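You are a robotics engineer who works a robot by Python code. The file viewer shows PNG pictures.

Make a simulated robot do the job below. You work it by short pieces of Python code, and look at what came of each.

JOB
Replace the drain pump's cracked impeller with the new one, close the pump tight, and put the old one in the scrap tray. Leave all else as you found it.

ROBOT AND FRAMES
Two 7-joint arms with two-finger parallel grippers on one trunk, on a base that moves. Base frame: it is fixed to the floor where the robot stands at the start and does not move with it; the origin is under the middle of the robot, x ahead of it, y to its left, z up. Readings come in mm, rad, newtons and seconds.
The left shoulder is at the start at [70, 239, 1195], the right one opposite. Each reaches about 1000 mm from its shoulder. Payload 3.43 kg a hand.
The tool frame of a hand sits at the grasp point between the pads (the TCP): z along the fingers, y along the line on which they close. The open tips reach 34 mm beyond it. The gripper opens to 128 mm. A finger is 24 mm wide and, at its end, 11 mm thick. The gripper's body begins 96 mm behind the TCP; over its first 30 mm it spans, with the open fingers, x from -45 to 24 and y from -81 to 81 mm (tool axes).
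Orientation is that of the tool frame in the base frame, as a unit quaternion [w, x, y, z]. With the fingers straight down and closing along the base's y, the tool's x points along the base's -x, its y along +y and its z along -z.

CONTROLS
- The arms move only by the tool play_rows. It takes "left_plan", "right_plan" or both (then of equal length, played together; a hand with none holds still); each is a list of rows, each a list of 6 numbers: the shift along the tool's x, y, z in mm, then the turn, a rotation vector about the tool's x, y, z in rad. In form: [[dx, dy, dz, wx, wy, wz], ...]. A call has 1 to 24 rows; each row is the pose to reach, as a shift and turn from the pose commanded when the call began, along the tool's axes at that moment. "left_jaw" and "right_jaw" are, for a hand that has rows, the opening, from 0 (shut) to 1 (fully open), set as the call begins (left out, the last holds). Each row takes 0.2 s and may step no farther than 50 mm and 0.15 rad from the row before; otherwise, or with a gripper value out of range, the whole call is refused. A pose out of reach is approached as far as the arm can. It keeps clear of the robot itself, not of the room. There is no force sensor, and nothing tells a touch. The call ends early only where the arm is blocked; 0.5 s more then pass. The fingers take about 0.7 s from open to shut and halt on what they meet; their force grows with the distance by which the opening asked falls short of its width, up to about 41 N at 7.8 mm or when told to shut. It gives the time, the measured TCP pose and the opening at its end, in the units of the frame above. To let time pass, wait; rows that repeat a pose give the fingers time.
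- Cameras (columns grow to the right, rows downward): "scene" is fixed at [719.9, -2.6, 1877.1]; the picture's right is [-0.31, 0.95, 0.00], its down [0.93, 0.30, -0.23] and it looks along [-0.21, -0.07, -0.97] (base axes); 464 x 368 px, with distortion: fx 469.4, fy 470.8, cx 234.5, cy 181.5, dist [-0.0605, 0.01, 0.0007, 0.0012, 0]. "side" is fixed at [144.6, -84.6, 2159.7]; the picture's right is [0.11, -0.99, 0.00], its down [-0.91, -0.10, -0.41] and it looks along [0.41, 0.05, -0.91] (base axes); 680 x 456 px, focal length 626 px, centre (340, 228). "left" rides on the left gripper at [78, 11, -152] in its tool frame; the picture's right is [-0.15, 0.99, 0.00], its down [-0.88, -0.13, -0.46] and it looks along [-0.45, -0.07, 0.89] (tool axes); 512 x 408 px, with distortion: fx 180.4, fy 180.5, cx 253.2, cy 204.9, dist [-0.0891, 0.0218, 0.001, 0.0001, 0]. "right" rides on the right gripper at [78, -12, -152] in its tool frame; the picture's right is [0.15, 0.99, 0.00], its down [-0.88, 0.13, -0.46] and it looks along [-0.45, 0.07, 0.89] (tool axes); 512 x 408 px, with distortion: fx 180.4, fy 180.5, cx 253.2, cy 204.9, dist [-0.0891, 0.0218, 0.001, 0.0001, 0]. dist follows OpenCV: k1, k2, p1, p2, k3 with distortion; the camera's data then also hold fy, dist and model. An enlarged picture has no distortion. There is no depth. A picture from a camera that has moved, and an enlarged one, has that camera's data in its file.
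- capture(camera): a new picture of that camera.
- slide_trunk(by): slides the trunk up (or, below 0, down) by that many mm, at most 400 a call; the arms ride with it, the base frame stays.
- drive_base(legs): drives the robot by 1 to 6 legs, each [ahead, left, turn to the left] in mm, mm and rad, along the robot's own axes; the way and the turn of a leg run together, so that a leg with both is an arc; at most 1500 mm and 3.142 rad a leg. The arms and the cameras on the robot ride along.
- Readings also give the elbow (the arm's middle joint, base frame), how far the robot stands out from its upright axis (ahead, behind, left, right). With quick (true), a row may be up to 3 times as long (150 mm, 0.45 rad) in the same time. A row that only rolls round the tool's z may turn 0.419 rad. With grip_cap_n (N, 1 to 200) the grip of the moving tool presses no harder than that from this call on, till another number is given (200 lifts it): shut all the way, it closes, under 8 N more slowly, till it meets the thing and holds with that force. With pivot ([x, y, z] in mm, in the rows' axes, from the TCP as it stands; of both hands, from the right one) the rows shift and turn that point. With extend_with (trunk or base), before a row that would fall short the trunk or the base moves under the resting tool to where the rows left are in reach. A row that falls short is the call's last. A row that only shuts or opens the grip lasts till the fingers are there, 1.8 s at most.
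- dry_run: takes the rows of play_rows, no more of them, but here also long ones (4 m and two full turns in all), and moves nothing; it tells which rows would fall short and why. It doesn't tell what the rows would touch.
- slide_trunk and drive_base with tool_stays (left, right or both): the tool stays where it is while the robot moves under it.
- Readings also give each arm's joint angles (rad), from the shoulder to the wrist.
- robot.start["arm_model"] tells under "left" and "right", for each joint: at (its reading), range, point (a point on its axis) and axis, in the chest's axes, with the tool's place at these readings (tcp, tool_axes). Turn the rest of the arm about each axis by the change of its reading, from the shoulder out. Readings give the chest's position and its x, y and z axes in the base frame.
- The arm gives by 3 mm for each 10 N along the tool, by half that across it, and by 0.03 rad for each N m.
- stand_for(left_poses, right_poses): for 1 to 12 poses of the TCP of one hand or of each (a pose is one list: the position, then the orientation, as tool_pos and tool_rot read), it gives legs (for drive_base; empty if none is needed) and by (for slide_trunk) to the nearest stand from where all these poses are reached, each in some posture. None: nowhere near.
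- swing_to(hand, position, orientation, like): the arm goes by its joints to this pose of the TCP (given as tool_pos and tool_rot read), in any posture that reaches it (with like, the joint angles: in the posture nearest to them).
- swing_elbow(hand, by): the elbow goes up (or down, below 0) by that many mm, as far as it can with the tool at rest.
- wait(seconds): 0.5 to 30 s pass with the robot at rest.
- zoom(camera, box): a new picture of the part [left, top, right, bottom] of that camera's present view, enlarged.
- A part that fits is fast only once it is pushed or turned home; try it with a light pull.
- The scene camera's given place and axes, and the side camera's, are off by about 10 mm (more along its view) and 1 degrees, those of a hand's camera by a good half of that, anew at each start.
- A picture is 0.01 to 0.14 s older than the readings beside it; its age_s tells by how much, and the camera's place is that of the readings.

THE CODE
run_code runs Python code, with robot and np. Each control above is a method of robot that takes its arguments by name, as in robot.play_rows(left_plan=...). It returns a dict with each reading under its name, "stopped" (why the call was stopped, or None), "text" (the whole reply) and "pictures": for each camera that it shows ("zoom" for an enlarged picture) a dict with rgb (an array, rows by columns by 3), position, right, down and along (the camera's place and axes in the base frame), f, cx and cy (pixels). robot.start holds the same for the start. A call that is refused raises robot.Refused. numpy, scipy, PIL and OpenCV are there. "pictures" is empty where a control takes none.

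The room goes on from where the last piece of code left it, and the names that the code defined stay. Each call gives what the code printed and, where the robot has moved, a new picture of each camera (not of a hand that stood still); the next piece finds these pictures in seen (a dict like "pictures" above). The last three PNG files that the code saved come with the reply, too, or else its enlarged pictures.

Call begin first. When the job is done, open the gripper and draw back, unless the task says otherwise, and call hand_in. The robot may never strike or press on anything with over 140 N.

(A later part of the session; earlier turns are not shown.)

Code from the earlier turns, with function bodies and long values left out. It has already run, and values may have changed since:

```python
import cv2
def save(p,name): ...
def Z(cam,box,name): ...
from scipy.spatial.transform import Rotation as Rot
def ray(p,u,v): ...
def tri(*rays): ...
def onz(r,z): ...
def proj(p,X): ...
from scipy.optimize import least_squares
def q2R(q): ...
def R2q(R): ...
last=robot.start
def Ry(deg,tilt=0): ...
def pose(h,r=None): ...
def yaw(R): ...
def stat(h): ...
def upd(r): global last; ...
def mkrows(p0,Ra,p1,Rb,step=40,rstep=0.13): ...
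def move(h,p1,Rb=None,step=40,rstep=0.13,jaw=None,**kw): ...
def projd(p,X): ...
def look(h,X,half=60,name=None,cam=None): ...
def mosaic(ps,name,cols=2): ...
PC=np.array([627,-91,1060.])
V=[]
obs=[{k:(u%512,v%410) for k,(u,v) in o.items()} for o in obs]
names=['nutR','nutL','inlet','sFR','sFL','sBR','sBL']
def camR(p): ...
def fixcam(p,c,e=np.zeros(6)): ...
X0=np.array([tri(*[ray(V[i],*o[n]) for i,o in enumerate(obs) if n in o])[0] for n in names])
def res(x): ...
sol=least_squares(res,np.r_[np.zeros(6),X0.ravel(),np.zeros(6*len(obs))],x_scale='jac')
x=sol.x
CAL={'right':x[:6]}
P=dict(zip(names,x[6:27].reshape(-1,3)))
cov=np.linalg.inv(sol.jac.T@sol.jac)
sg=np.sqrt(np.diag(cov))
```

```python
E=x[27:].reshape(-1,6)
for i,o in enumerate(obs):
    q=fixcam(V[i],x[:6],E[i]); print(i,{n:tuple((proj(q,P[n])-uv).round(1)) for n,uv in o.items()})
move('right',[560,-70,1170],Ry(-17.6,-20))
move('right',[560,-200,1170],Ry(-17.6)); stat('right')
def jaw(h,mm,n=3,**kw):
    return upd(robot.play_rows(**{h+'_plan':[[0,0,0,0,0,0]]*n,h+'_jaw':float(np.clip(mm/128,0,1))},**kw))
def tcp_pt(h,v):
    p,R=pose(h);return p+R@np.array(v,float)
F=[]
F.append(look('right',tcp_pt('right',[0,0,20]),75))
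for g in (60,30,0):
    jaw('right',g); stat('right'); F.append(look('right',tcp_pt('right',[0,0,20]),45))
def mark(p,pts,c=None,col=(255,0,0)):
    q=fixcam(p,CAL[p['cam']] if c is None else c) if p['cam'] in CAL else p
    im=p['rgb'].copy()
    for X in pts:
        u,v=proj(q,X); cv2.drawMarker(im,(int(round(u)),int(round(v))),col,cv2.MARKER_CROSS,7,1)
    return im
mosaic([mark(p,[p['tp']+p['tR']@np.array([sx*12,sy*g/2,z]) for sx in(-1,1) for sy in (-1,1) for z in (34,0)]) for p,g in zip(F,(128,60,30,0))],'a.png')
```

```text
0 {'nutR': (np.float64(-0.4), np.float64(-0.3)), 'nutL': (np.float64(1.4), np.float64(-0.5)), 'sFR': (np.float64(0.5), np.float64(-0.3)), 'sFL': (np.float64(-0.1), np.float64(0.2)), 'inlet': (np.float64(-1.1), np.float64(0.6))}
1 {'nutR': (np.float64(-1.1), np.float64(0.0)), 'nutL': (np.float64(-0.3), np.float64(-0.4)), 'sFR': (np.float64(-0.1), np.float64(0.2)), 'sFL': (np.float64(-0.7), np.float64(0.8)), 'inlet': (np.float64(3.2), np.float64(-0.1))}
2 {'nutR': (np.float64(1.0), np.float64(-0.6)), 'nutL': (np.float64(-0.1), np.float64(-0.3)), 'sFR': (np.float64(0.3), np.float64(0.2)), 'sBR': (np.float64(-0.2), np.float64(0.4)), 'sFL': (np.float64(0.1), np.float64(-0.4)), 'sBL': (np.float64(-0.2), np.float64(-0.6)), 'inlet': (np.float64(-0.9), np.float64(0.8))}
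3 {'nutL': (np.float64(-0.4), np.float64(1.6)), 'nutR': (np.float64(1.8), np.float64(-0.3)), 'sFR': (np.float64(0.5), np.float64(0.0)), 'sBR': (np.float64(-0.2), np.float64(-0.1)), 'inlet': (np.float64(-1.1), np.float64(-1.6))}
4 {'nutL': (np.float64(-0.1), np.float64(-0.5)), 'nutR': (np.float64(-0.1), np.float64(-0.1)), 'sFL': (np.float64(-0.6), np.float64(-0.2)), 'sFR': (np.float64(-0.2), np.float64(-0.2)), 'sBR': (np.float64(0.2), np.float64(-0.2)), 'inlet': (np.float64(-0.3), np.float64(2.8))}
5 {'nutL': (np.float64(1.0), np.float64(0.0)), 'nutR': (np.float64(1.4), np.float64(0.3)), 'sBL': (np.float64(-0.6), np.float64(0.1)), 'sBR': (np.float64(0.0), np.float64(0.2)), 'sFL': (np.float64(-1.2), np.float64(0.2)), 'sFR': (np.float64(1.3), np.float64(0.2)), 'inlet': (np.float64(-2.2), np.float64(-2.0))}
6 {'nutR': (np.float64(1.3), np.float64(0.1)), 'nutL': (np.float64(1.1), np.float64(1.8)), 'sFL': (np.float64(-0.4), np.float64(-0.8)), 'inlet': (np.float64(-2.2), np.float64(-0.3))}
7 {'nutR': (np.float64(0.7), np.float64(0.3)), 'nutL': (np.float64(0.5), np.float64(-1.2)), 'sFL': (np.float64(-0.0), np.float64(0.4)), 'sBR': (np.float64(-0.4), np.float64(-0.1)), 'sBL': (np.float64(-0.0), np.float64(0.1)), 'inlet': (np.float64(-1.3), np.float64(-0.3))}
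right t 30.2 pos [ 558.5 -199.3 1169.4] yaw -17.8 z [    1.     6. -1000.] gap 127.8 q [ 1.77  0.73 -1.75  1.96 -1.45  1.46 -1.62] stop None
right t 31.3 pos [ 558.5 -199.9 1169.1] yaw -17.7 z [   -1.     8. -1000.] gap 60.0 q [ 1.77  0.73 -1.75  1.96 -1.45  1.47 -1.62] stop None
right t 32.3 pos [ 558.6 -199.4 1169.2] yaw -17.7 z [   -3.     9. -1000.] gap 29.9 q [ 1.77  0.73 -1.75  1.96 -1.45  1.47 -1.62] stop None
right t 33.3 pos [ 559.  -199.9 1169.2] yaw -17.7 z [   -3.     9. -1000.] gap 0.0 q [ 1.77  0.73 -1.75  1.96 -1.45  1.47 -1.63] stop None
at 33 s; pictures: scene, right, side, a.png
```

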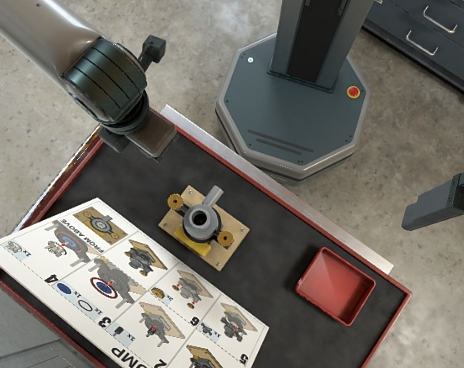

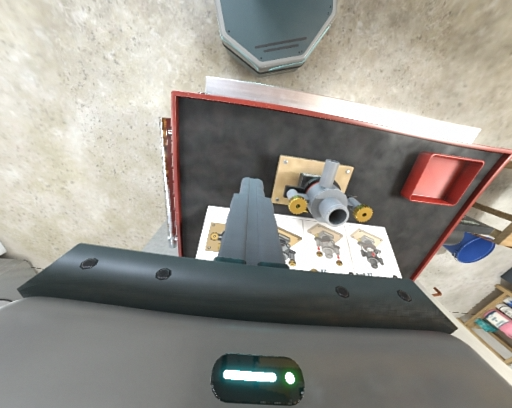

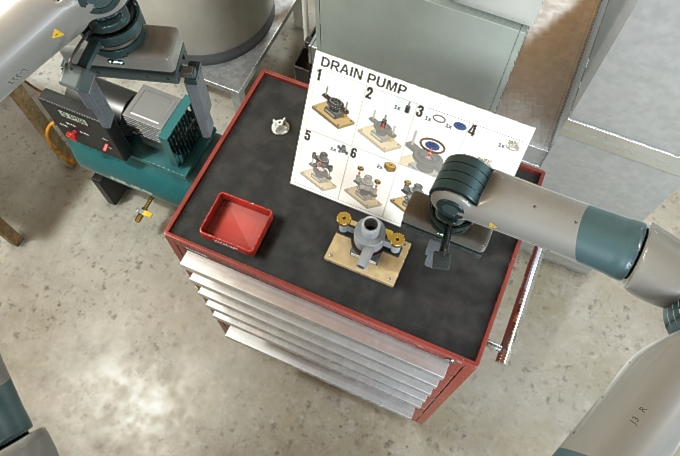

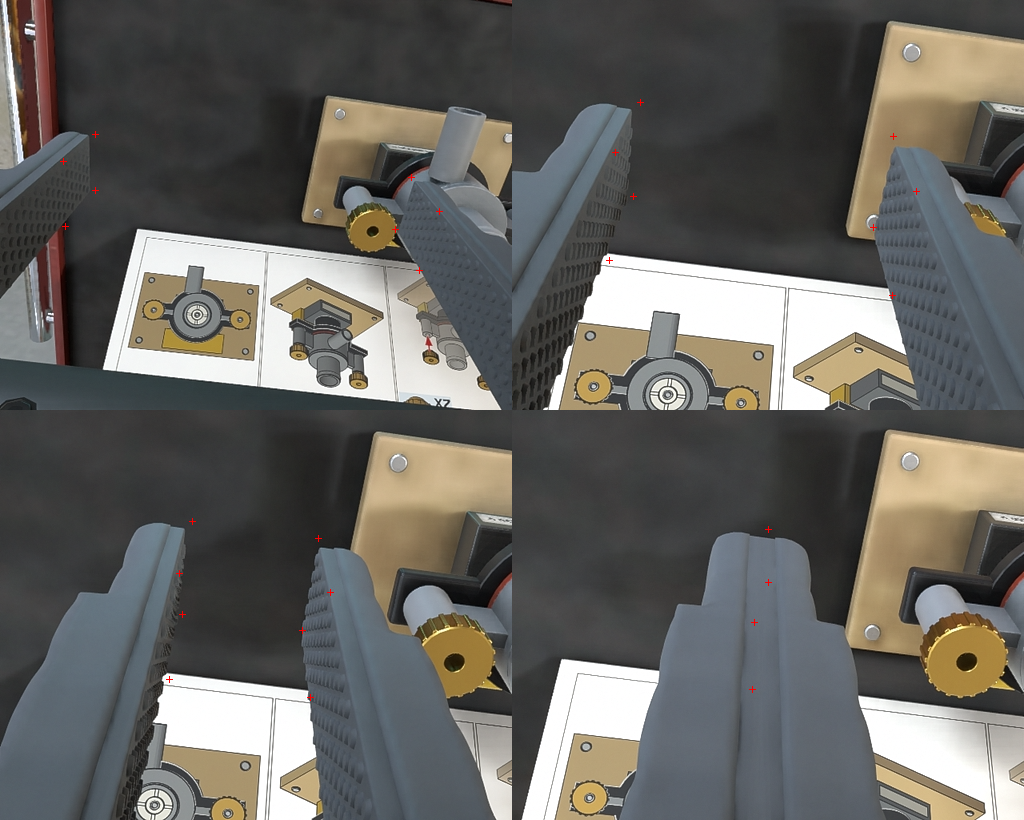

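```python
# refit without inlet, with finger centre line
names=['nutR','nutL','sFR','sFL','sBR','sBL']
obs2=[{k:v for k,v in o.items() if k in names} for o in obs]
X0=np.array([P[n] for n in names])
def res(x):
    c=x[:6];Pp=x[6:24].reshape(-1,3);E=x[24:].reshape(-1,6);r=[c[:3]/5,c[3:]/0.01]
    for i,o in enumerate(obs2):
        q=fixcam(V[i],c,E[i]); r+= [E[i,:3]/0.4,E[i,3:]/0.002]
        for n,uv in o.items(): r.append((proj(q,Pp[names.index(n)])-uv)/0.7)
    p=F[3];q=fixcam(p,c)
    r.append([(proj(q,p['tp']+p['tR']@np.array([12,0,31]))[0]-(763-512))/1.0,(proj(q,p['tp']+p['tR']@np.array([12,0,0]))[0]-(762.5-512))/1.0])
    return np.concatenate(r)
sol=least_squares(res,np.r_[np.zeros(6),X0.ravel(),np.zeros(6*len(obs))],x_scale='jac')
x=sol.x;CAL={'right':x[:6]};P.update(dict(zip(names,x[6:24].reshape(-1,3))));E=x[24:].reshape(-1,6)
cov=np.linalg.inv(sol.jac.T@sol.jac);sg=np.sqrt(np.diag(cov))
print('cal',x[:3],x[3:6]*1000,sg[:3],sg[3:6]*1000,'cost',2*sol.cost,len(sol.fun)-len(x))
for i,n in enumerate(names):print(n,P[n],sg[6+3*i:9+3*i])
print(E*[1,1,1,1000,1000,1000])
C=(P['nutL']+P['nutR'])/2; print(C,np.linalg.norm(P['nutL']-P['nutR']))
def circ(c,r,z=None,n=48,R=np.eye(3)):
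    c=np.array([c[0],c[1],c[2] if z is None else z],float)
    t=np.linspace(0,2*np.pi,n,endpoint=False);return c+np.c_[r*np.cos(t),r*np.sin(t),0*t]@R.T
def draw(p,sets,e=np.zeros(6),s=2,c=None):
    q=fixcam(p,CAL.get(p.get('cam'),np.zeros(6)) if c is None else c,e)
    im=cv2.resize(p['rgb'],None,fx=s,fy=s,interpolation=cv2.INTER_CUBIC)
    for k,pts in enumerate(sets):
        for X in pts:
            u,v=(proj(q,X)+0.5)*s-0.5; cv2.circle(im,(int(round(u)),int(round(v))),1,[(255,0,0),(0,255,0),(0,255,255),(255,0,255)][k%4],-1)
    return im
zt=C[2]
sets=[circ(P['nutR'],14.5),circ(P['nutR'],14.5,zt-10),circ(C,16,zt+19),circ(C,28,zt-10),circ(P['nutL'],14.5),circ(P['nutL'],8,zt-38)]
save(draw(V[7],sets,E[7]),'a.png');save(draw(V[1],sets,E[1]),'b.png')
```

```text
cal [3.46 4.85 7.6 ] [ 9.07 -4.97  2.51] [0.39 1.13 3.14] [2.03 2.26 3.71] cost 78.1330868422914 58
nutR [ 619.21 -140.63 1079.85] [0.32 0.55 1.15]
nutL [ 652.46  -36.46 1079.3 ] [0.43 0.6  1.14]
sFR [ 577.65 -138.01  972.84] [0.53 0.62 1.43]
sFL [616.61 -14.73 973.28] [0.42 0.81 1.01]
sBR [ 655.01 -162.45  972.72] [0.6  0.84 1.14]
sBL [693.96 -38.93 972.89] [0.89 0.71 1.17]
[[-0.29  0.15  0.12  1.29  0.74 -0.29]
 [ 0.27  0.1   0.05  0.47 -1.94  0.17]
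 [ 0.17 -0.2  -0.19 -0.7   0.87 -0.72]
 [ 0.16 -0.17 -0.53  0.73 -0.74  0.73]
 [-1.21  0.22  0.34 -0.49  2.92  0.37]
 [ 0.79  0.24  0.22  0.51 -1.77 -0.1 ]
 [ 0.24 -0.05  0.49 -0.19 -0.61 -0.02]
 [-0.13 -0.3  -0.5  -0.9   1.23 -0.83]]
[ 635.84  -88.55 1079.58] 109.34604169722152
at 33 s; pictures: a.png, b.png
```

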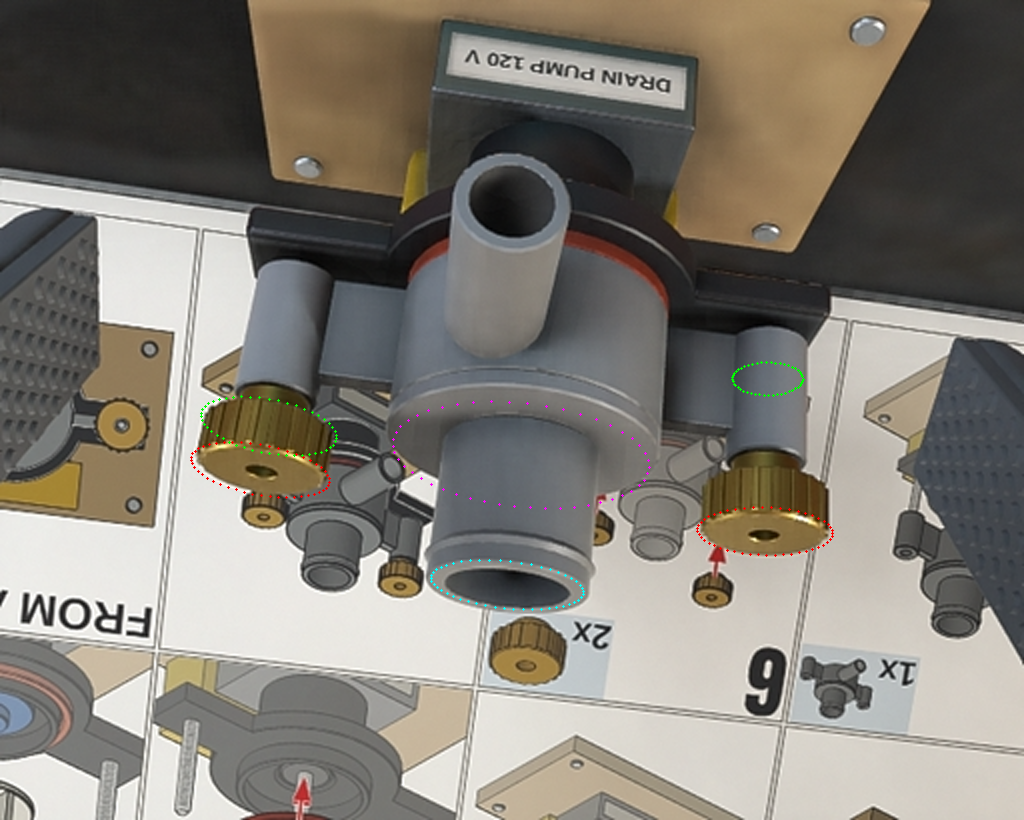

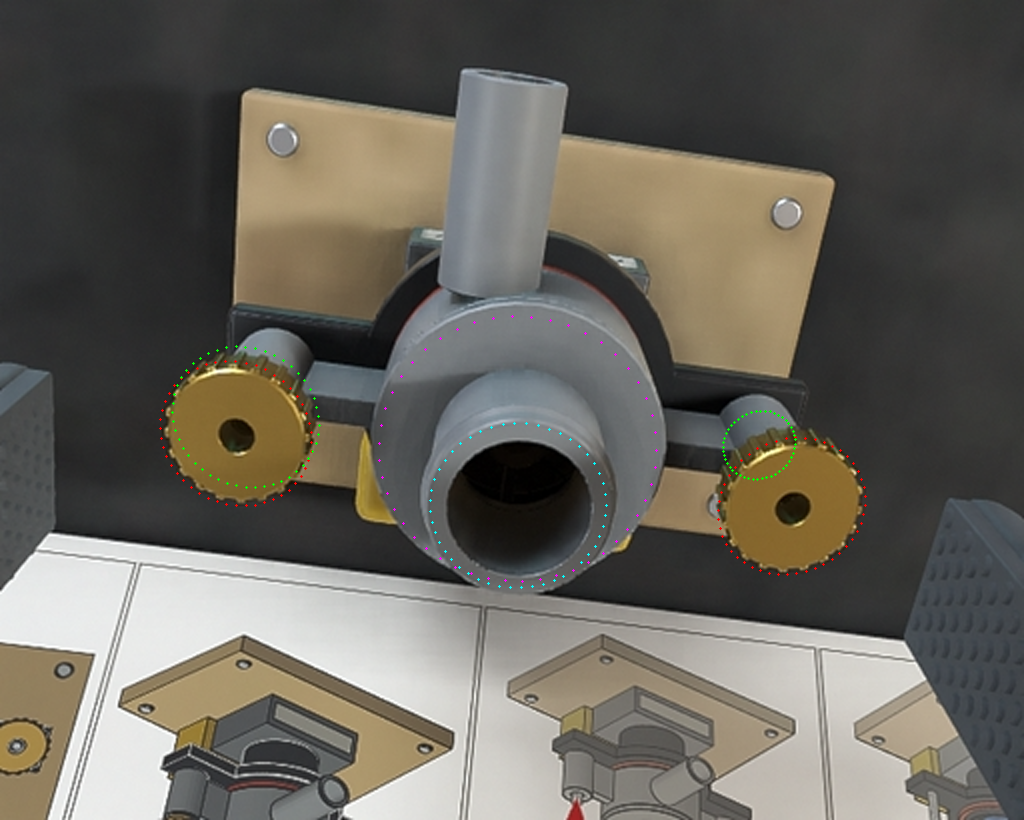

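```python
def obs_pose(target,az,dist,zc,pitch=5):
    a=np.radians(az);f=np.array([np.cos(a),np.sin(a),0]);up=np.array([0,0,1.]);t=np.radians(pitch)
    z=f*np.cos(t)-up*np.sin(t);xx=-f*np.sin(t)-up*np.cos(t);R=np.c_[xx,np.cross(z,xx),z]
    cam=np.array([target[0],target[1],zc])-dist*f
    return cam-R@np.array([78,11,-152.]),R
pO,RO=obs_pose(C,-43,320,1078)
print(pO,RO)
def dry(h,p1,Rb):
    p0,Ra=pose(h);d,w,n=mkrows(p0,Ra,p1,Rb);n=min(n,24)
    r=robot.dry_run(**{h+'_plan':[[float(x) for x in np.r_[d,w]*(i+1)/n] for i in range(n)]});print(r['text'])
dry('left',pO+[-40,40,120],RO)
print(robot.stand_for(left_poses=[list(map(float,pO))+R2q(RO)])['text'])
```

```text
[ 510.02   13.74 1142.46] [[-0.06  0.68  0.73]
 [ 0.06  0.73 -0.68]
 [-1.    0.   -0.09]]
left hand would fall short: row 9, 10, 11, 12, 13 (row 9: joint 4 at its end (1 is at the shoulder); short by 22.0 mm and 0.122 rad; the last pose is in reach with the trunk moved by -350.0 mm; with extend_with the robot looks for a place from which the rows are in reach)
legs: []
by: 0.0
at 33 s; pictures: scene, side
```

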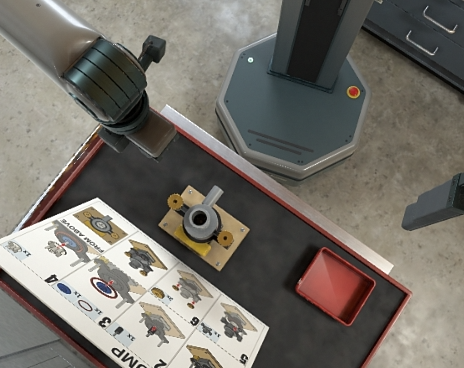

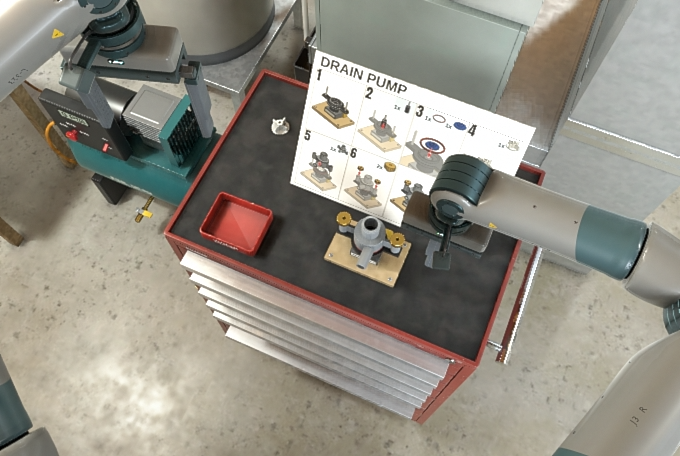

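```python
dry('left',pO+[10,110,60],RO)
dry('left',pO,RO)
```

```text
left hand would fall short: row 10, 11, 12, 13 (row 10: joint 4 at its end (1 is at the shoulder); short by 22.0 mm and 0.122 rad; another posture of the arm reaches the last pose; with extend_with the robot looks for a place from which the rows are in reach)
left hand would fall short: row 9, 10, 11, 12, 13 (row 9: joint 4 at its end (1 is at the shoulder); short by 10.0 mm and 0.052 rad; another posture of the arm reaches the last pose; with extend_with the robot looks for a place from which the rows are in reach)
at 33 s; pictures: scene, side
```

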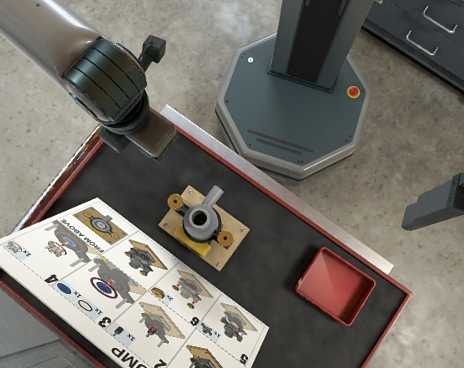

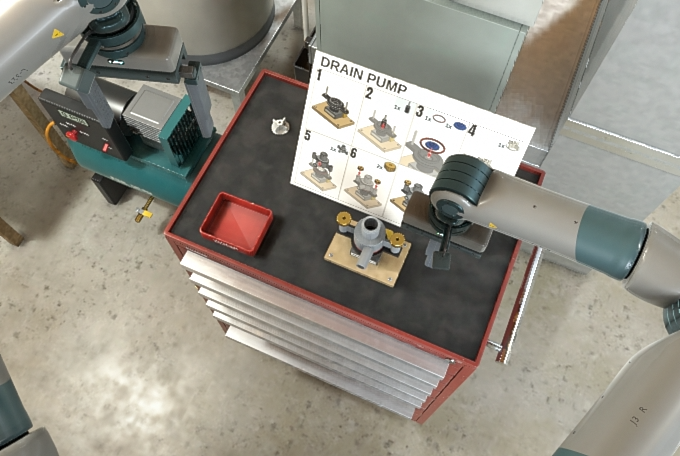

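```python
move('left',[600,140,1180],Ry(-43),jaw=0.0); stat('left')
dry('left',[580,110,1160],RO)
move('left',[580,110,1160],RO); stat('left'); print(last['left_elbow'])
dry('left',pO,RO)
```

```text
left t 35.4 pos [ 600.5  141.4 1179.9] yaw -43.0 z [    3.     1. -1000.] gap 0.0 q [ 1.7   0.57 -1.64  1.79 -1.48  1.55 -2.68] stop None
every row is in reach
left t 39.3 pos [ 579.3  110.  1161.1] yaw -43.1 z [ 727. -681.  -89.] gap 0.0 q [ 0.41  0.82 -0.72  2.29 -2.86  0.48 -2.53] stop None
[214.8, 535.7, 1101.7]
every row is in reach
at 39 s; pictures: scene, left, side
```

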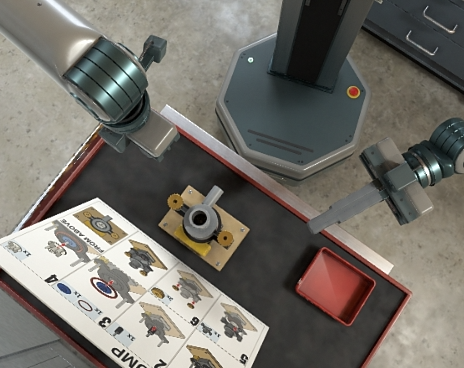

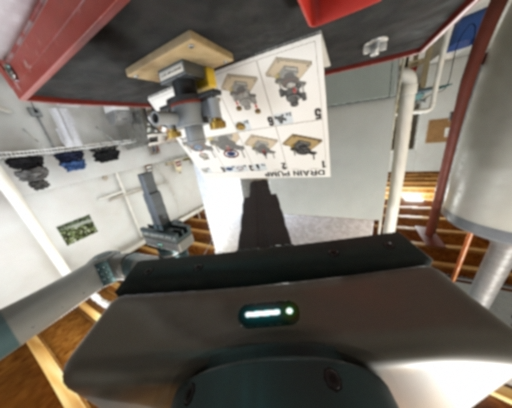

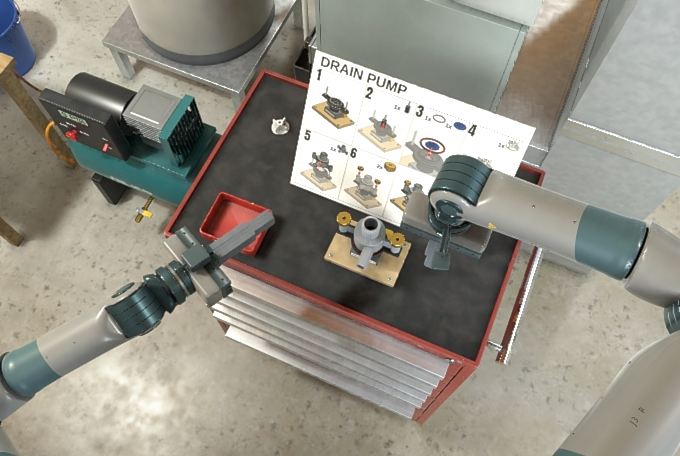

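```python
move('left',pO,RO,jaw=0.7); stat('left'); print(last['left_elbow'])
move('right',[P['nutR'][0],P['nutR'][1],1150],Ry(-43),jaw=34/128); stat('right')
CAL['left']=np.zeros(6)
def level(p,X,w=70,h=56,s=6,grid=True):
    # metric upright view in the vertical plane through X that faces the camera
    q=fixcam(p,CAL.get(p['cam'],np.zeros(6)));X=np.array(X,float)
    f=X-q['position'];f[2]=0;f/=np.linalg.norm(f);r=np.cross(f,[0,0,1.])
    a,b=np.meshgrid(np.arange(-w*s,w*s)/s,np.arange(-h*s,h*s)/s)
    W=X+a[...,None]*r-b[...,None]*np.array([0,0,1.])-q['position'];z=W@q['along']
    im=cv2.remap(p['rgb'],(q['cx']+q['f']*(W@q['right'])/z).astype('f'),(q['cy']+q['f']*(W@q['down'])/z).astype('f'),cv2.INTER_CUBIC)
    if grid:
        for zz in range(int(np.ceil((X[2]-h)/5)*5),int(X[2]+h),5):
            v=int(round((X[2]-zz+h)*s)); cv2.line(im,(0,v),(14 if zz%10==0 else 7,v),(255,0,0),1)
            if zz%10==0: cv2.putText(im,str(zz),(16,v+4),0,0.4,(255,0,0),1)
        for aa in range(-w//5*5,w,5):
            u=int(round((aa+w)*s)); cv2.line(im,(u,2*h*s-1),(u,2*h*s-(25 if aa==0 else 12 if aa%10==0 else 6)),(255,0,0),1)
    return im
L=look('left',[P['nutR'][0],P['nutR'][1],1120],50)
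save(level(L,[P['nutR'][0],P['nutR'][1],1120],70,75,6),'a.png')
L2=look('left',[C[0],C[1],1050],55);save(level(L2,[C[0],C[1],1040],90,80,5),'b.png')
```

```text
left t 41.5 pos [ 510.3   11.6 1142.5] yaw -43.1 z [ 728. -681.  -86.] gap 89.6 q [ 0.13  0.4  -0.59  2.42 -2.87  0.76 -2.94] stop None
[150.6, 387.6, 981.4]
right t 43.0 pos [ 619.8 -141.9 1150.1] yaw -42.8 z [   -4.     1. -1000.] gap 34.3 q [ 1.74  0.54 -1.78  1.71 -1.45  1.43 -1.25] stop None
at 43 s; pictures: scene, right, left, side, a.png, b.png
```

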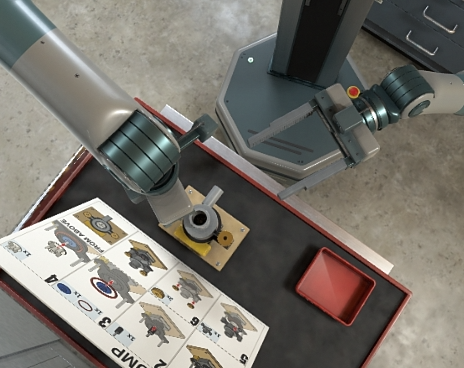

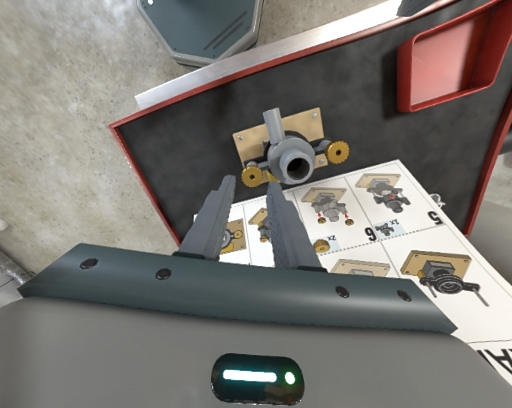

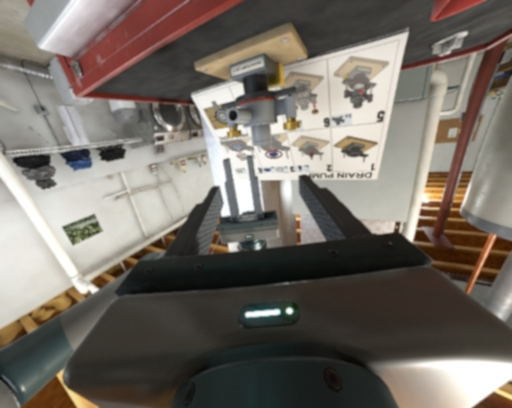

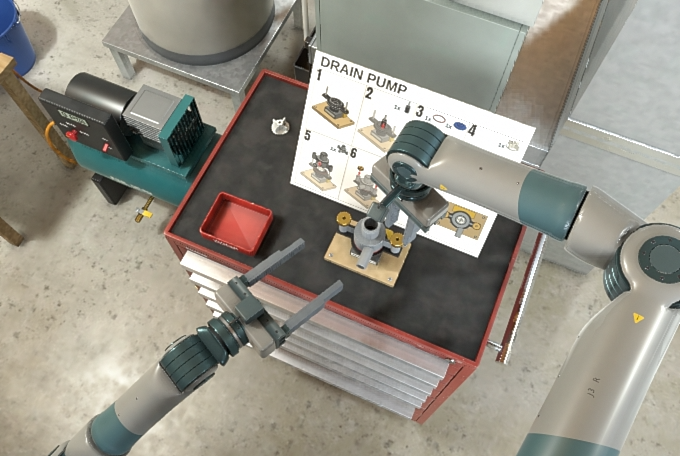

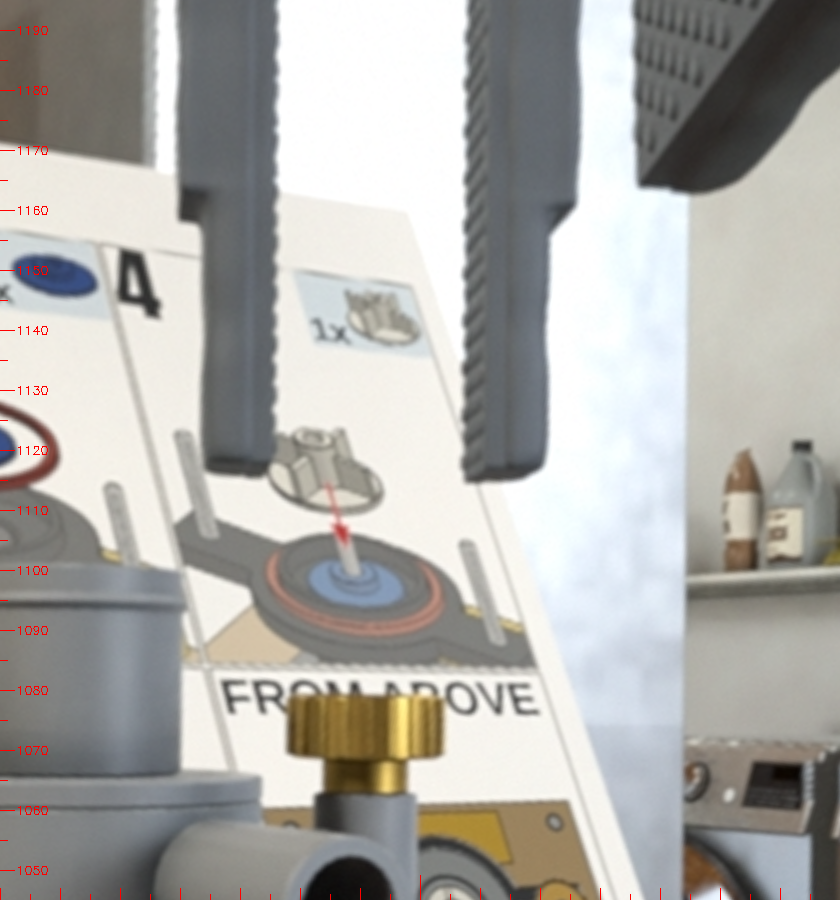

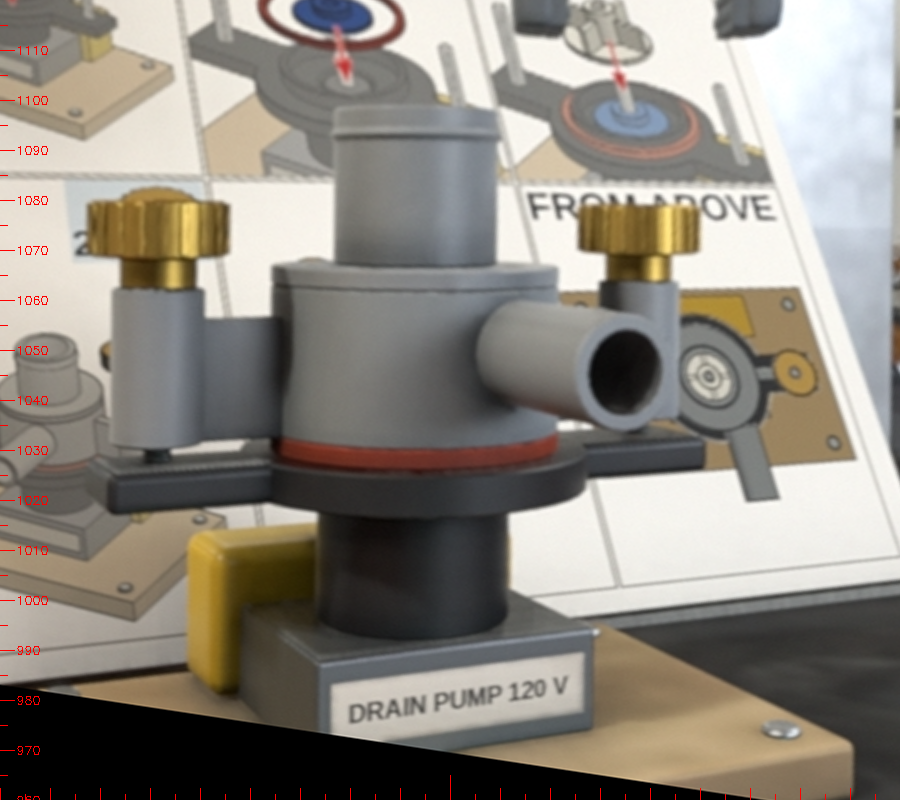

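```python
cmd={h:pose(h) for h in ('left','right')}
LOG=[]
def play(h,poses,jaw=None,**kw):
    """absolute poses (p,R), split into calls of 24 rows"""
    r=None
    for k in range(0,len(poses),24):
        p0,Ra=cmd[h];ch=poses[k:k+24]
        rows=[[float(v) for v in np.r_[Ra.T@(np.array(p,float)-p0),Rot.from_matrix(Ra.T@R).as_rotvec()]] for p,R in ch]
        a={h+'_plan':rows}
        if jaw is not None and k==0: a[h+'_jaw']=float(np.clip(jaw/128,0,1))
        r=upd(robot.play_rows(**a,**kw))
        if r['stopped'] or 'short' in r['text']:
            print(r['text']); cmd[h]=pose(h); raise RuntimeError('stopped')
        cmd[h]=(np.array(ch[-1][0],float),ch[-1][1])
    LOG.append((h,cmd[h],pose(h)))
    return r
def go(h,p1=None,Rb=None,step=40,rstep=0.13,jaw=None,hold=0,**kw):
    p0,Ra=cmd[h]
    p1=p0 if p1 is None else np.array(p1,float);Rb=Ra if Rb is None else Rb
    d,w,n=mkrows(p0,Ra,p1,Rb,step,rstep)
    ps=[(p0+(p1-p0)*(i+1)/n,Ra@Rot.from_rotvec(w*(i+1)/n).as_matrix()) for i in range(n)]
    return play(h,ps+[ps[-1]]*hold,jaw,**kw)
def roll(h,deg,dz=0,rstep=0.35,**kw):
    """turn about own axis; deg>0 = counter-clockwise from above"""
    k=int(np.ceil(abs(deg)/170))
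    for _ in range(k):
        p0,Ra=cmd[h];a=np.radians(deg/k);n=int(np.ceil(abs(a)/rstep))
        r=play(h,[(p0+np.array([0,0,dz/k*(i+1)/n]),Ra@Rot.from_rotvec([0,0,-a*(i+1)/n]).as_matrix()) for i in range(n)],**kw)
    return r
def grip(h,mm,n=2,**kw): return play(h,[cmd[h]]*n,jaw=mm,**kw)
def err(h):
    p,R=pose(h);return p-cmd[h][0],Rot.from_matrix(R@cmd[h][1].T).as_rotvec()*1000
def st(h='right',tag=''):
    p,R=pose(h);e,w=err(h)
    print(tag,'t%.0f'%last['t'],'pos',p,'yaw %.1f'%yaw(R),'err',e.round(1),w.round(0),'gap',last[h+'_finger_gap'],'q7 %.2f'%last[h+'_joint angles'][6])
nR=P['nutR'].copy();nL=P['nutL'].copy()
go('right',[nR[0],nR[1],1125],Ry(-43));st()
roll('right',83);st()
W=[look('right',nR,30)];WL=[]
for i in range(7):
    roll('right',-45);st();W.append(look('right',nR,30))
print(last['text'])
mosaic([draw(p,[circ(nR,14),circ(nR,3.3,n=16)],s=1) for p in W],'a.png',3)
```

```text
t44 pos [ 619.9 -140.9 1124.4] yaw -42.8 err [ 0.7 -0.3 -0.6] [-2. -6.  3.] gap 34.3 q7 -1.23
 t46 pos [ 620.  -140.9 1124.1] yaw 40.0 err [ 0.8 -0.3 -0.9] [-1. -4. -0.] gap 34.3 q7 -2.67
 t47 pos [ 620.9 -140.6 1124.2] yaw -4.9 err [ 1.7  0.  -0.8] [-4. -4.  1.] gap 34.3 q7 -1.89
 t48 pos [ 620.2 -140.2 1123.7] yaw -50.1 err [ 1.   0.4 -1.3] [-4. -9. -1.] gap 34.3 q7 -1.10
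 t50 pos [ 620.4 -140.2 1123.8] yaw -95.2 err [ 1.2  0.4 -1.2] [ -5. -10.  -3.] gap 34.3 q7 -0.32
 t51 pos [ 620.2 -139.8 1123.5] yaw -139.9 err [ 1.   0.8 -1.5] [ -5. -10.   2.] gap 34.3 q7 0.46
 t52 pos [ 619.7 -140.2 1123.5] yaw 175.2 err [ 0.5  0.4 -1.5] [-2. -2.  3.] gap 34.3 q7 1.24
 t53 pos [ 620.3 -139.4 1124.9] yaw 129.9 err [ 1.1  1.2 -0.1] [-3. -1. -1.] gap 34.3 q7 2.02
 t54 pos [ 619.9 -139.6 1124.5] yaw 85.1 err [ 0.7  1.  -0.5] [-3. -6.  1.] gap 34.3 q7 2.81
t: 54.5
left_tool_pos: [509.4, 12.1, 1142.5]
left_tool_rot: [0.629, 0.269, 0.685, -0.249]
left_finger_gap: 89.6
left_joint angles: [0.127, 0.391, -0.581, 2.416, -2.862, 0.764, -2.958]
left_elbow: [145.2, 384.4, 977.4]
right_tool_pos: [619.9, -139.6, 1124.5]
right_tool_rot: [0.001, -0.676, 0.737, -0.003]
right_finger_gap: 34.3
right_joint angles: [1.817, 0.503, -1.97, 1.721, -1.401, 1.269, 2.808]
right_elbow: [450.5, -419.7, 1456.7]
right joints allow a turn about the tool's z of: [0.175, -5.76]
trunk travel left (down, up): [-855.0, 85.0]
robot x, y, heading: [2.0, 3.1, -0.001]
stands out: [686.0, 299.0, 466.0, 501.0]
chest position: [5.2, -0.6, 1373.6]
chest axes: [[1.0, 0.0, -0.0034], [0.0, 1.0, 0.0001], [0.0034, -0.0001, 1.0]]
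at 54 s; pictures: scene, right, side, a.png
```

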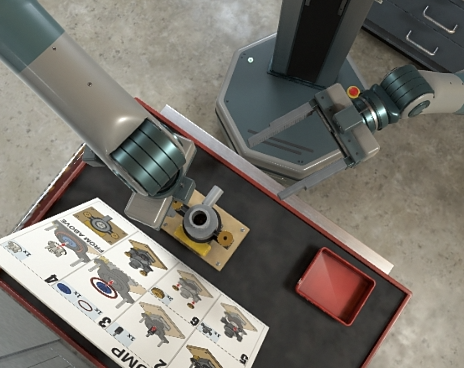

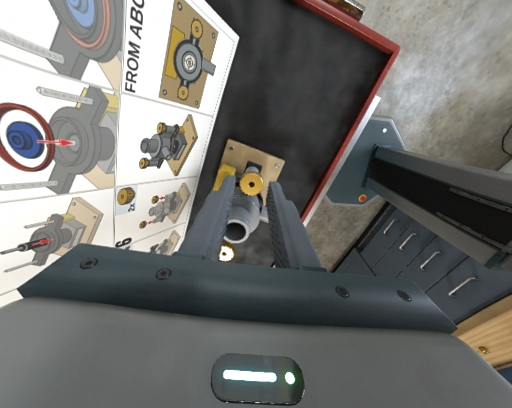

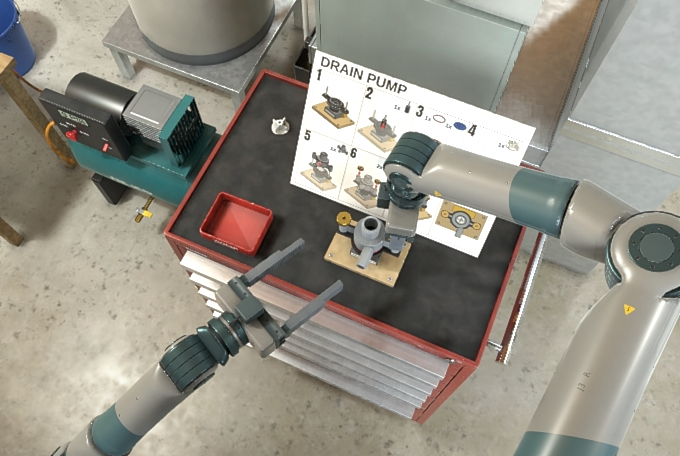

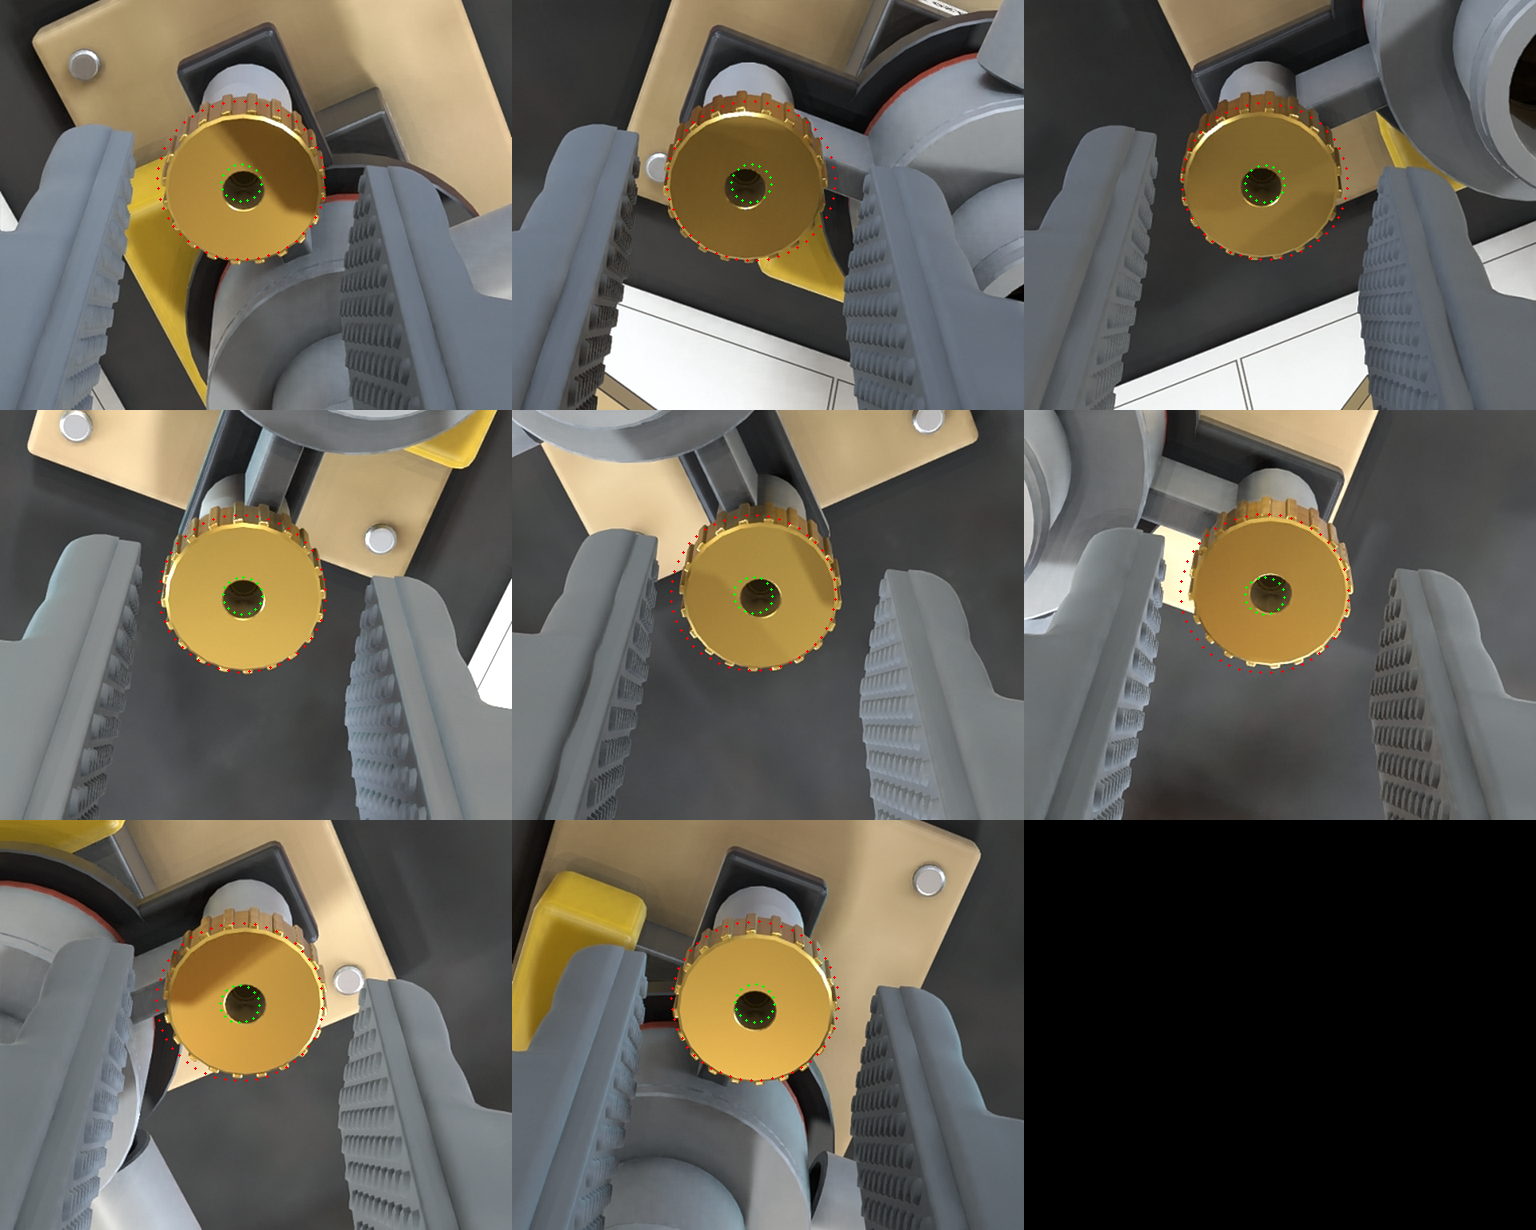

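```python
wuv=[(243,190),(233,188),(237,186),(243,189),(249,187),(247,184),(245,183),(244,190)]
VV=V+W;OO=obs2+[dict(nutR=u) for u in wuv]
def res(x):
    c=x[:6];Pp=x[6:24].reshape(-1,3);E=x[24:].reshape(-1,6);r=[c[:3]/5,c[3:]/0.01]
    for i,o in enumerate(OO):
        q=fixcam(VV[i],c,E[i]); r+= [E[i,:3]/0.4,E[i,3:]/0.002]
        for n,uv in o.items(): r.append((proj(q,Pp[names.index(n)])-uv)/0.7)
    p=F[3];q=fixcam(p,c)
    r.append([(proj(q,p['tp']+p['tR']@np.array([12,0,31]))[0]-(763-512))/1.0,(proj(q,p['tp']+p['tR']@np.array([12,0,0]))[0]-(762.5-512))/1.0])
    return np.concatenate(r)
sol=least_squares(res,np.r_[CAL['right'],np.array([P[n] for n in names]).ravel(),np.zeros(6*len(OO))],x_scale='jac')
x=sol.x;CAL['right']=x[:6];P.update(dict(zip(names,x[6:24].reshape(-1,3))));E=x[24:].reshape(-1,6)
print('cal',x[:3],x[3:6]*1000,'cost',2*sol.cost,len(sol.fun)-len(x))
for n in names:print(n,P[n])
def rayc(p,u,v): return ray(fixcam(p,CAL.get(p['cam'],np.zeros(6))),u,v)
for p,uv in zip(W,wuv):
    X=onz(rayc(p,*uv),P['nutR'][2]); print(X,'rel tcp',X-p['tp'],'tool',p['tR'].T@(X-p['tp']))
def recmd(h,n):
    Ls=[l for l in LOG if l[0]==h][-n:]
    e=np.mean([m[0]-c[0] for _,c,m in Ls],0);w=np.mean([Rot.from_matrix(m[1]@c[1].T).as_rotvec() for _,c,m in Ls],0)
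    cmd[h]=(cmd[h][0]+e,Rot.from_rotvec(w).as_matrix()@cmd[h][1]);print('recmd',e,w*1000)
recmd('right',8)
```

```text
cal [3.22 4.19 6.66] [ 7.37 -4.07  0.53] cost 114.63886145471798 74
nutR [ 619.37 -140.98 1079.61]
nutL [ 652.55  -36.22 1078.89]
sFR [ 577.68 -138.36  972.66]
sFL [616.48 -14.6  972.65]
sBR [ 655.31 -162.75  972.34]
sBL [694.13 -38.73 972.4 ]
[ 619.65 -139.82 1079.61] rel tcp [ -0.35   1.08 -44.49] tool [-0.29  1.2  44.49]
[ 619.75 -141.7  1079.61] rel tcp [ -1.15  -1.1  -44.59] tool [ 1.23 -1.02 44.59]
[ 618.8  -141.23 1079.61] rel tcp [ -1.4   -1.03 -44.09] tool [ 0.51 -1.92 44.08]
[ 619.23 -140.9  1079.61] rel tcp [ -1.17  -0.7  -44.19] tool [-0.64 -1.55 44.18]
[ 620.15 -141.48 1079.61] rel tcp [ -0.05  -1.68 -43.89] tool [-1.33  0.8  43.9 ]
[ 619.9  -141.58 1079.61] rel tcp [  0.2   -1.38 -43.89] tool [ 0.22  1.27 43.89]
[ 619.08 -141.63 1079.61] rel tcp [ -1.22  -2.23 -45.29] tool [ 0.8   2.32 45.3 ]
[ 619.09 -139.74 1079.61] rel tcp [ -0.81  -0.14 -44.89] tool [ 0.1   1.05 44.89]
recmd [ 0.99  0.52 -0.97] [-3.27 -5.71  0.29]
at 54 s; pictures: none, as the robot has not moved
```

```python
nR=P['nutR'].copy();nL=P['nutL'].copy();C=(nR+nL)/2
go('right',[nR[0],nR[1],1103.5],Ry(85),step=10,jaw=37);st()
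def sideim(X,w=35,h=28,s=7):
    X=np.array(X,float);return level(look('left',X+OFFL,26),X,w,h,s)
OFFL=np.zeros(3)
# left camera: rotate so that the right nut lands on its known place
q=fixcam(L,np.zeros(6));f=nR-q['position'];f[2]=0;f/=np.linalg.norm(f);rr=np.cross(f,[0,0,1.])
f2=C-q['position'];f2[2]=0;f2/=np.linalg.norm(f2);rr2=np.cross(f2,[0,0,1.])
def lv2px(p,X,w,h,s,u,v):
    q=fixcam(p,np.zeros(6));X=np.array(X,float);f=X-q['position'];f[2]=0;f/=np.linalg.norm(f);r=np.cross(f,[0,0,1.])
    return proj(q,X+(u/s-w)*r-(v/s-h)*np.array([0,0,1.]))
Cold=[635.84,-88.55,1040]
lo=[(L2,lv2px(L2,Cold,90,80,5,639.5,205),nR),(L2,lv2px(L2,Cold,90,80,5,159,202),nL),(L2,lv2px(L2,Cold,90,80,5,780,728),P['sFR']),(L2,lv2px(L2,Cold,90,80,5,416,106),np.r_[C[:2],1098.7]),
    (L,lv2px(L,[619.21,-140.63,1120],70,75,6,369,474),np.array([619.8,-141.9,1116.1]))]
sl=least_squares(lambda c:np.concatenate([c[:3]/5,c[3:]/0.01]+[(proj(fixcam(p,c),X)-uv)/1.0 for p,uv,X in lo]),np.zeros(6),x_scale='jac')
CAL['left']=sl.x;print(sl.x*[1,1,1,1000,1000,1000],sl.fun.round(1));OFFL=-8*rr
a0=sideim(nR+[0,0,-4]);b0=look('right',nR,30)
grip('right',0);st()
a1=sideim(nR+[0,0,-4]);b1=look('right',nR,30)
roll('right',27,rstep=0.1);st()
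a2=sideim(nR+[0,0,-4]);b2=look('right',nR,30)
mosaic([a0,a1,a2,b0,b1,b2],'a.png',3)
```

```text
t56 pos [ 619.3 -140.8 1103.2] yaw 85.1 err [-0.1  0.2 -0.3] [ 4. -2.  1.] gap 37.0 q7 2.81
[ -3.79   7.89 -10.88   8.22  -6.41 -14.24] [-0.8  1.6 -2.2  0.8 -0.6 -1.4  0.5  1.6  1.3  0.7 -1.1  0.3  0.  -0.5 -0.8 -1.9]
 t57 pos [ 619.1 -140.4 1103.2] yaw 85.1 err [-0.3  0.6 -0.3] [ 3. -0.  1.] gap 24.7 q7 2.81
 t59 pos [ 619.2 -140.4 1103.3] yaw 111.8 err [-0.2  0.6 -0.2] [ 4.  2. -4.] gap 24.7 q7 2.34
at 59 s; pictures: scene, right, side, a.png
```

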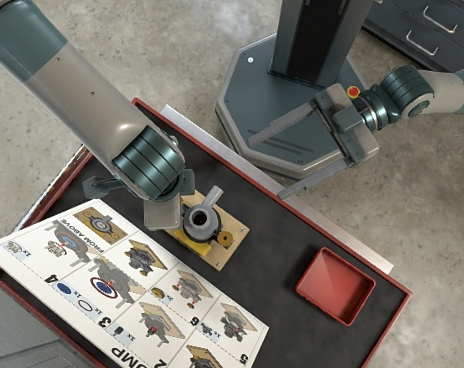

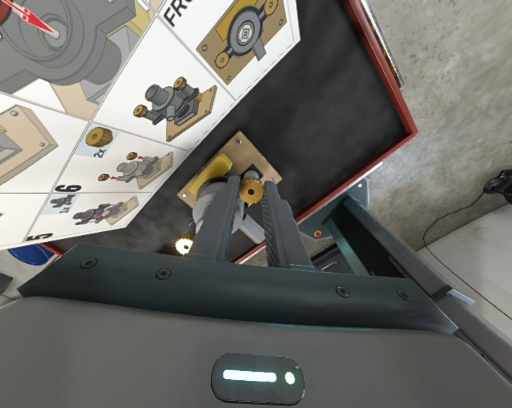

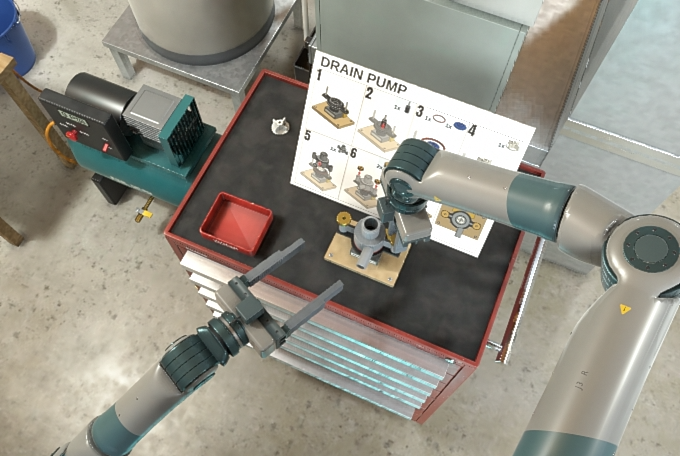

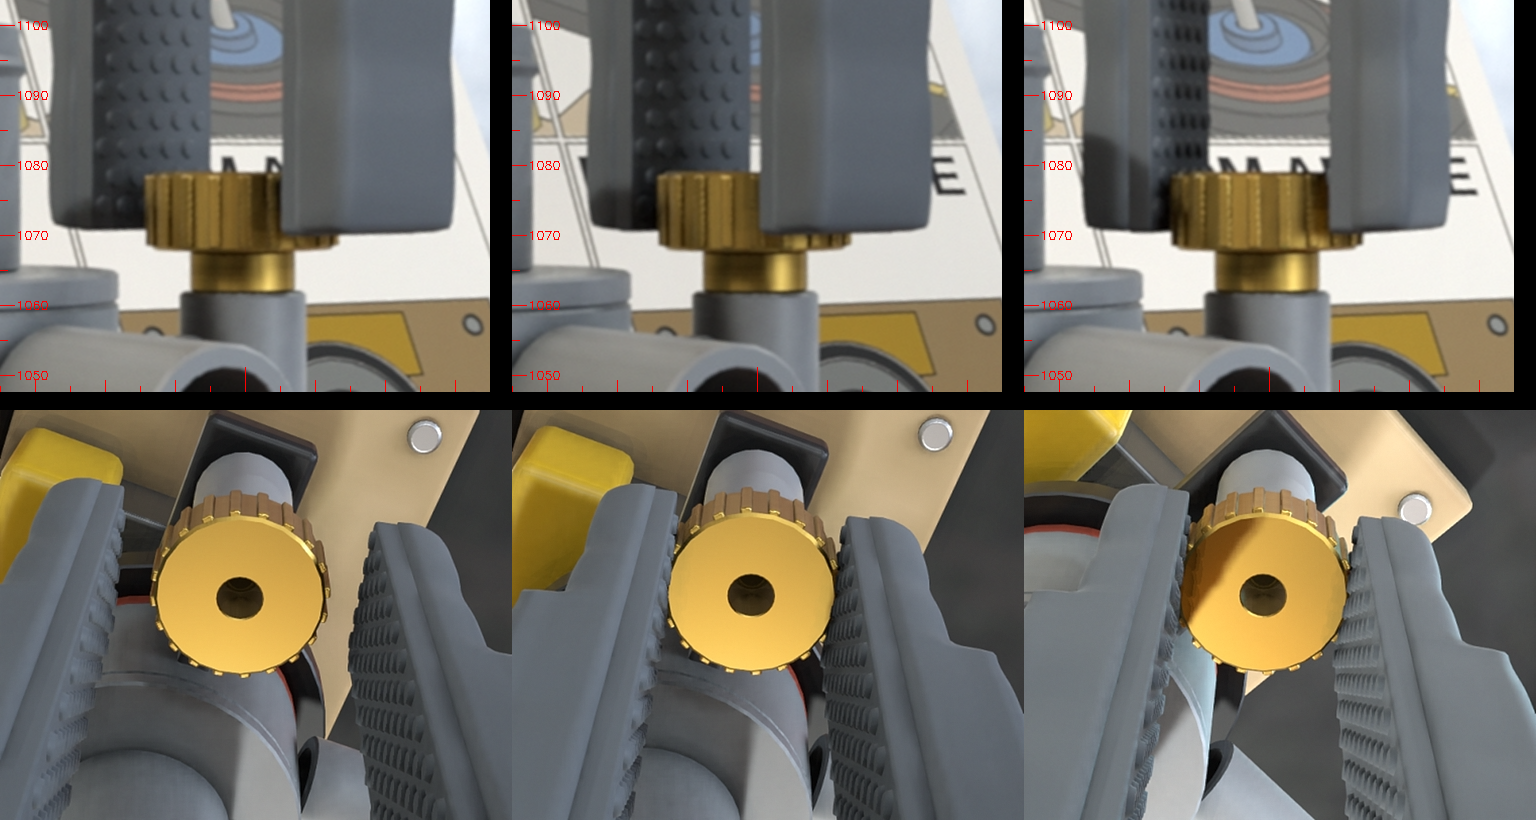

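```python
turnR=27
roll('right',115,dz=0.3,rstep=0.25);st();turnR+=115
roll('right',90,dz=0.3,rstep=0.25);st();turnR+=90
a0=sideim(nR+[0,0,-4]);b0=look('right',nR,30)
roll('right',85,dz=0.3,rstep=0.25);st();turnR+=85
a1=sideim(nR+[0,0,-4]);b1=look('right',nR,30)
grip('right',37);st()
a2=sideim(nR+[0,0,-4]);b2=look('right',nR,30)
mosaic([a0,a1,a2,b0,b1,b2],'a.png',3)
```

```text
t61 pos [ 619.  -139.4 1103.3] yaw -133.2 err [-0.4  1.6 -0.5] [-1.  2. -4.] gap 24.7 q7 0.34
 t63 pos [ 618.9 -139.4 1103.5] yaw -43.3 err [-0.5  1.6 -0.6] [-1. -2. -6.] gap 24.7 q7 -1.22
 t65 pos [ 618.8 -139.5 1103.7] yaw 41.8 err [-0.6  1.5 -0.7] [-2. -1. -3.] gap 24.7 q7 -2.71
 t66 pos [ 619.9 -139.9 1105.1] yaw 41.8 err [0.5 1.1 0.7] [-3.  1. -3.] gap 37.5 q7 -2.71
at 66 s; pictures: scene, right, side, a.png
```

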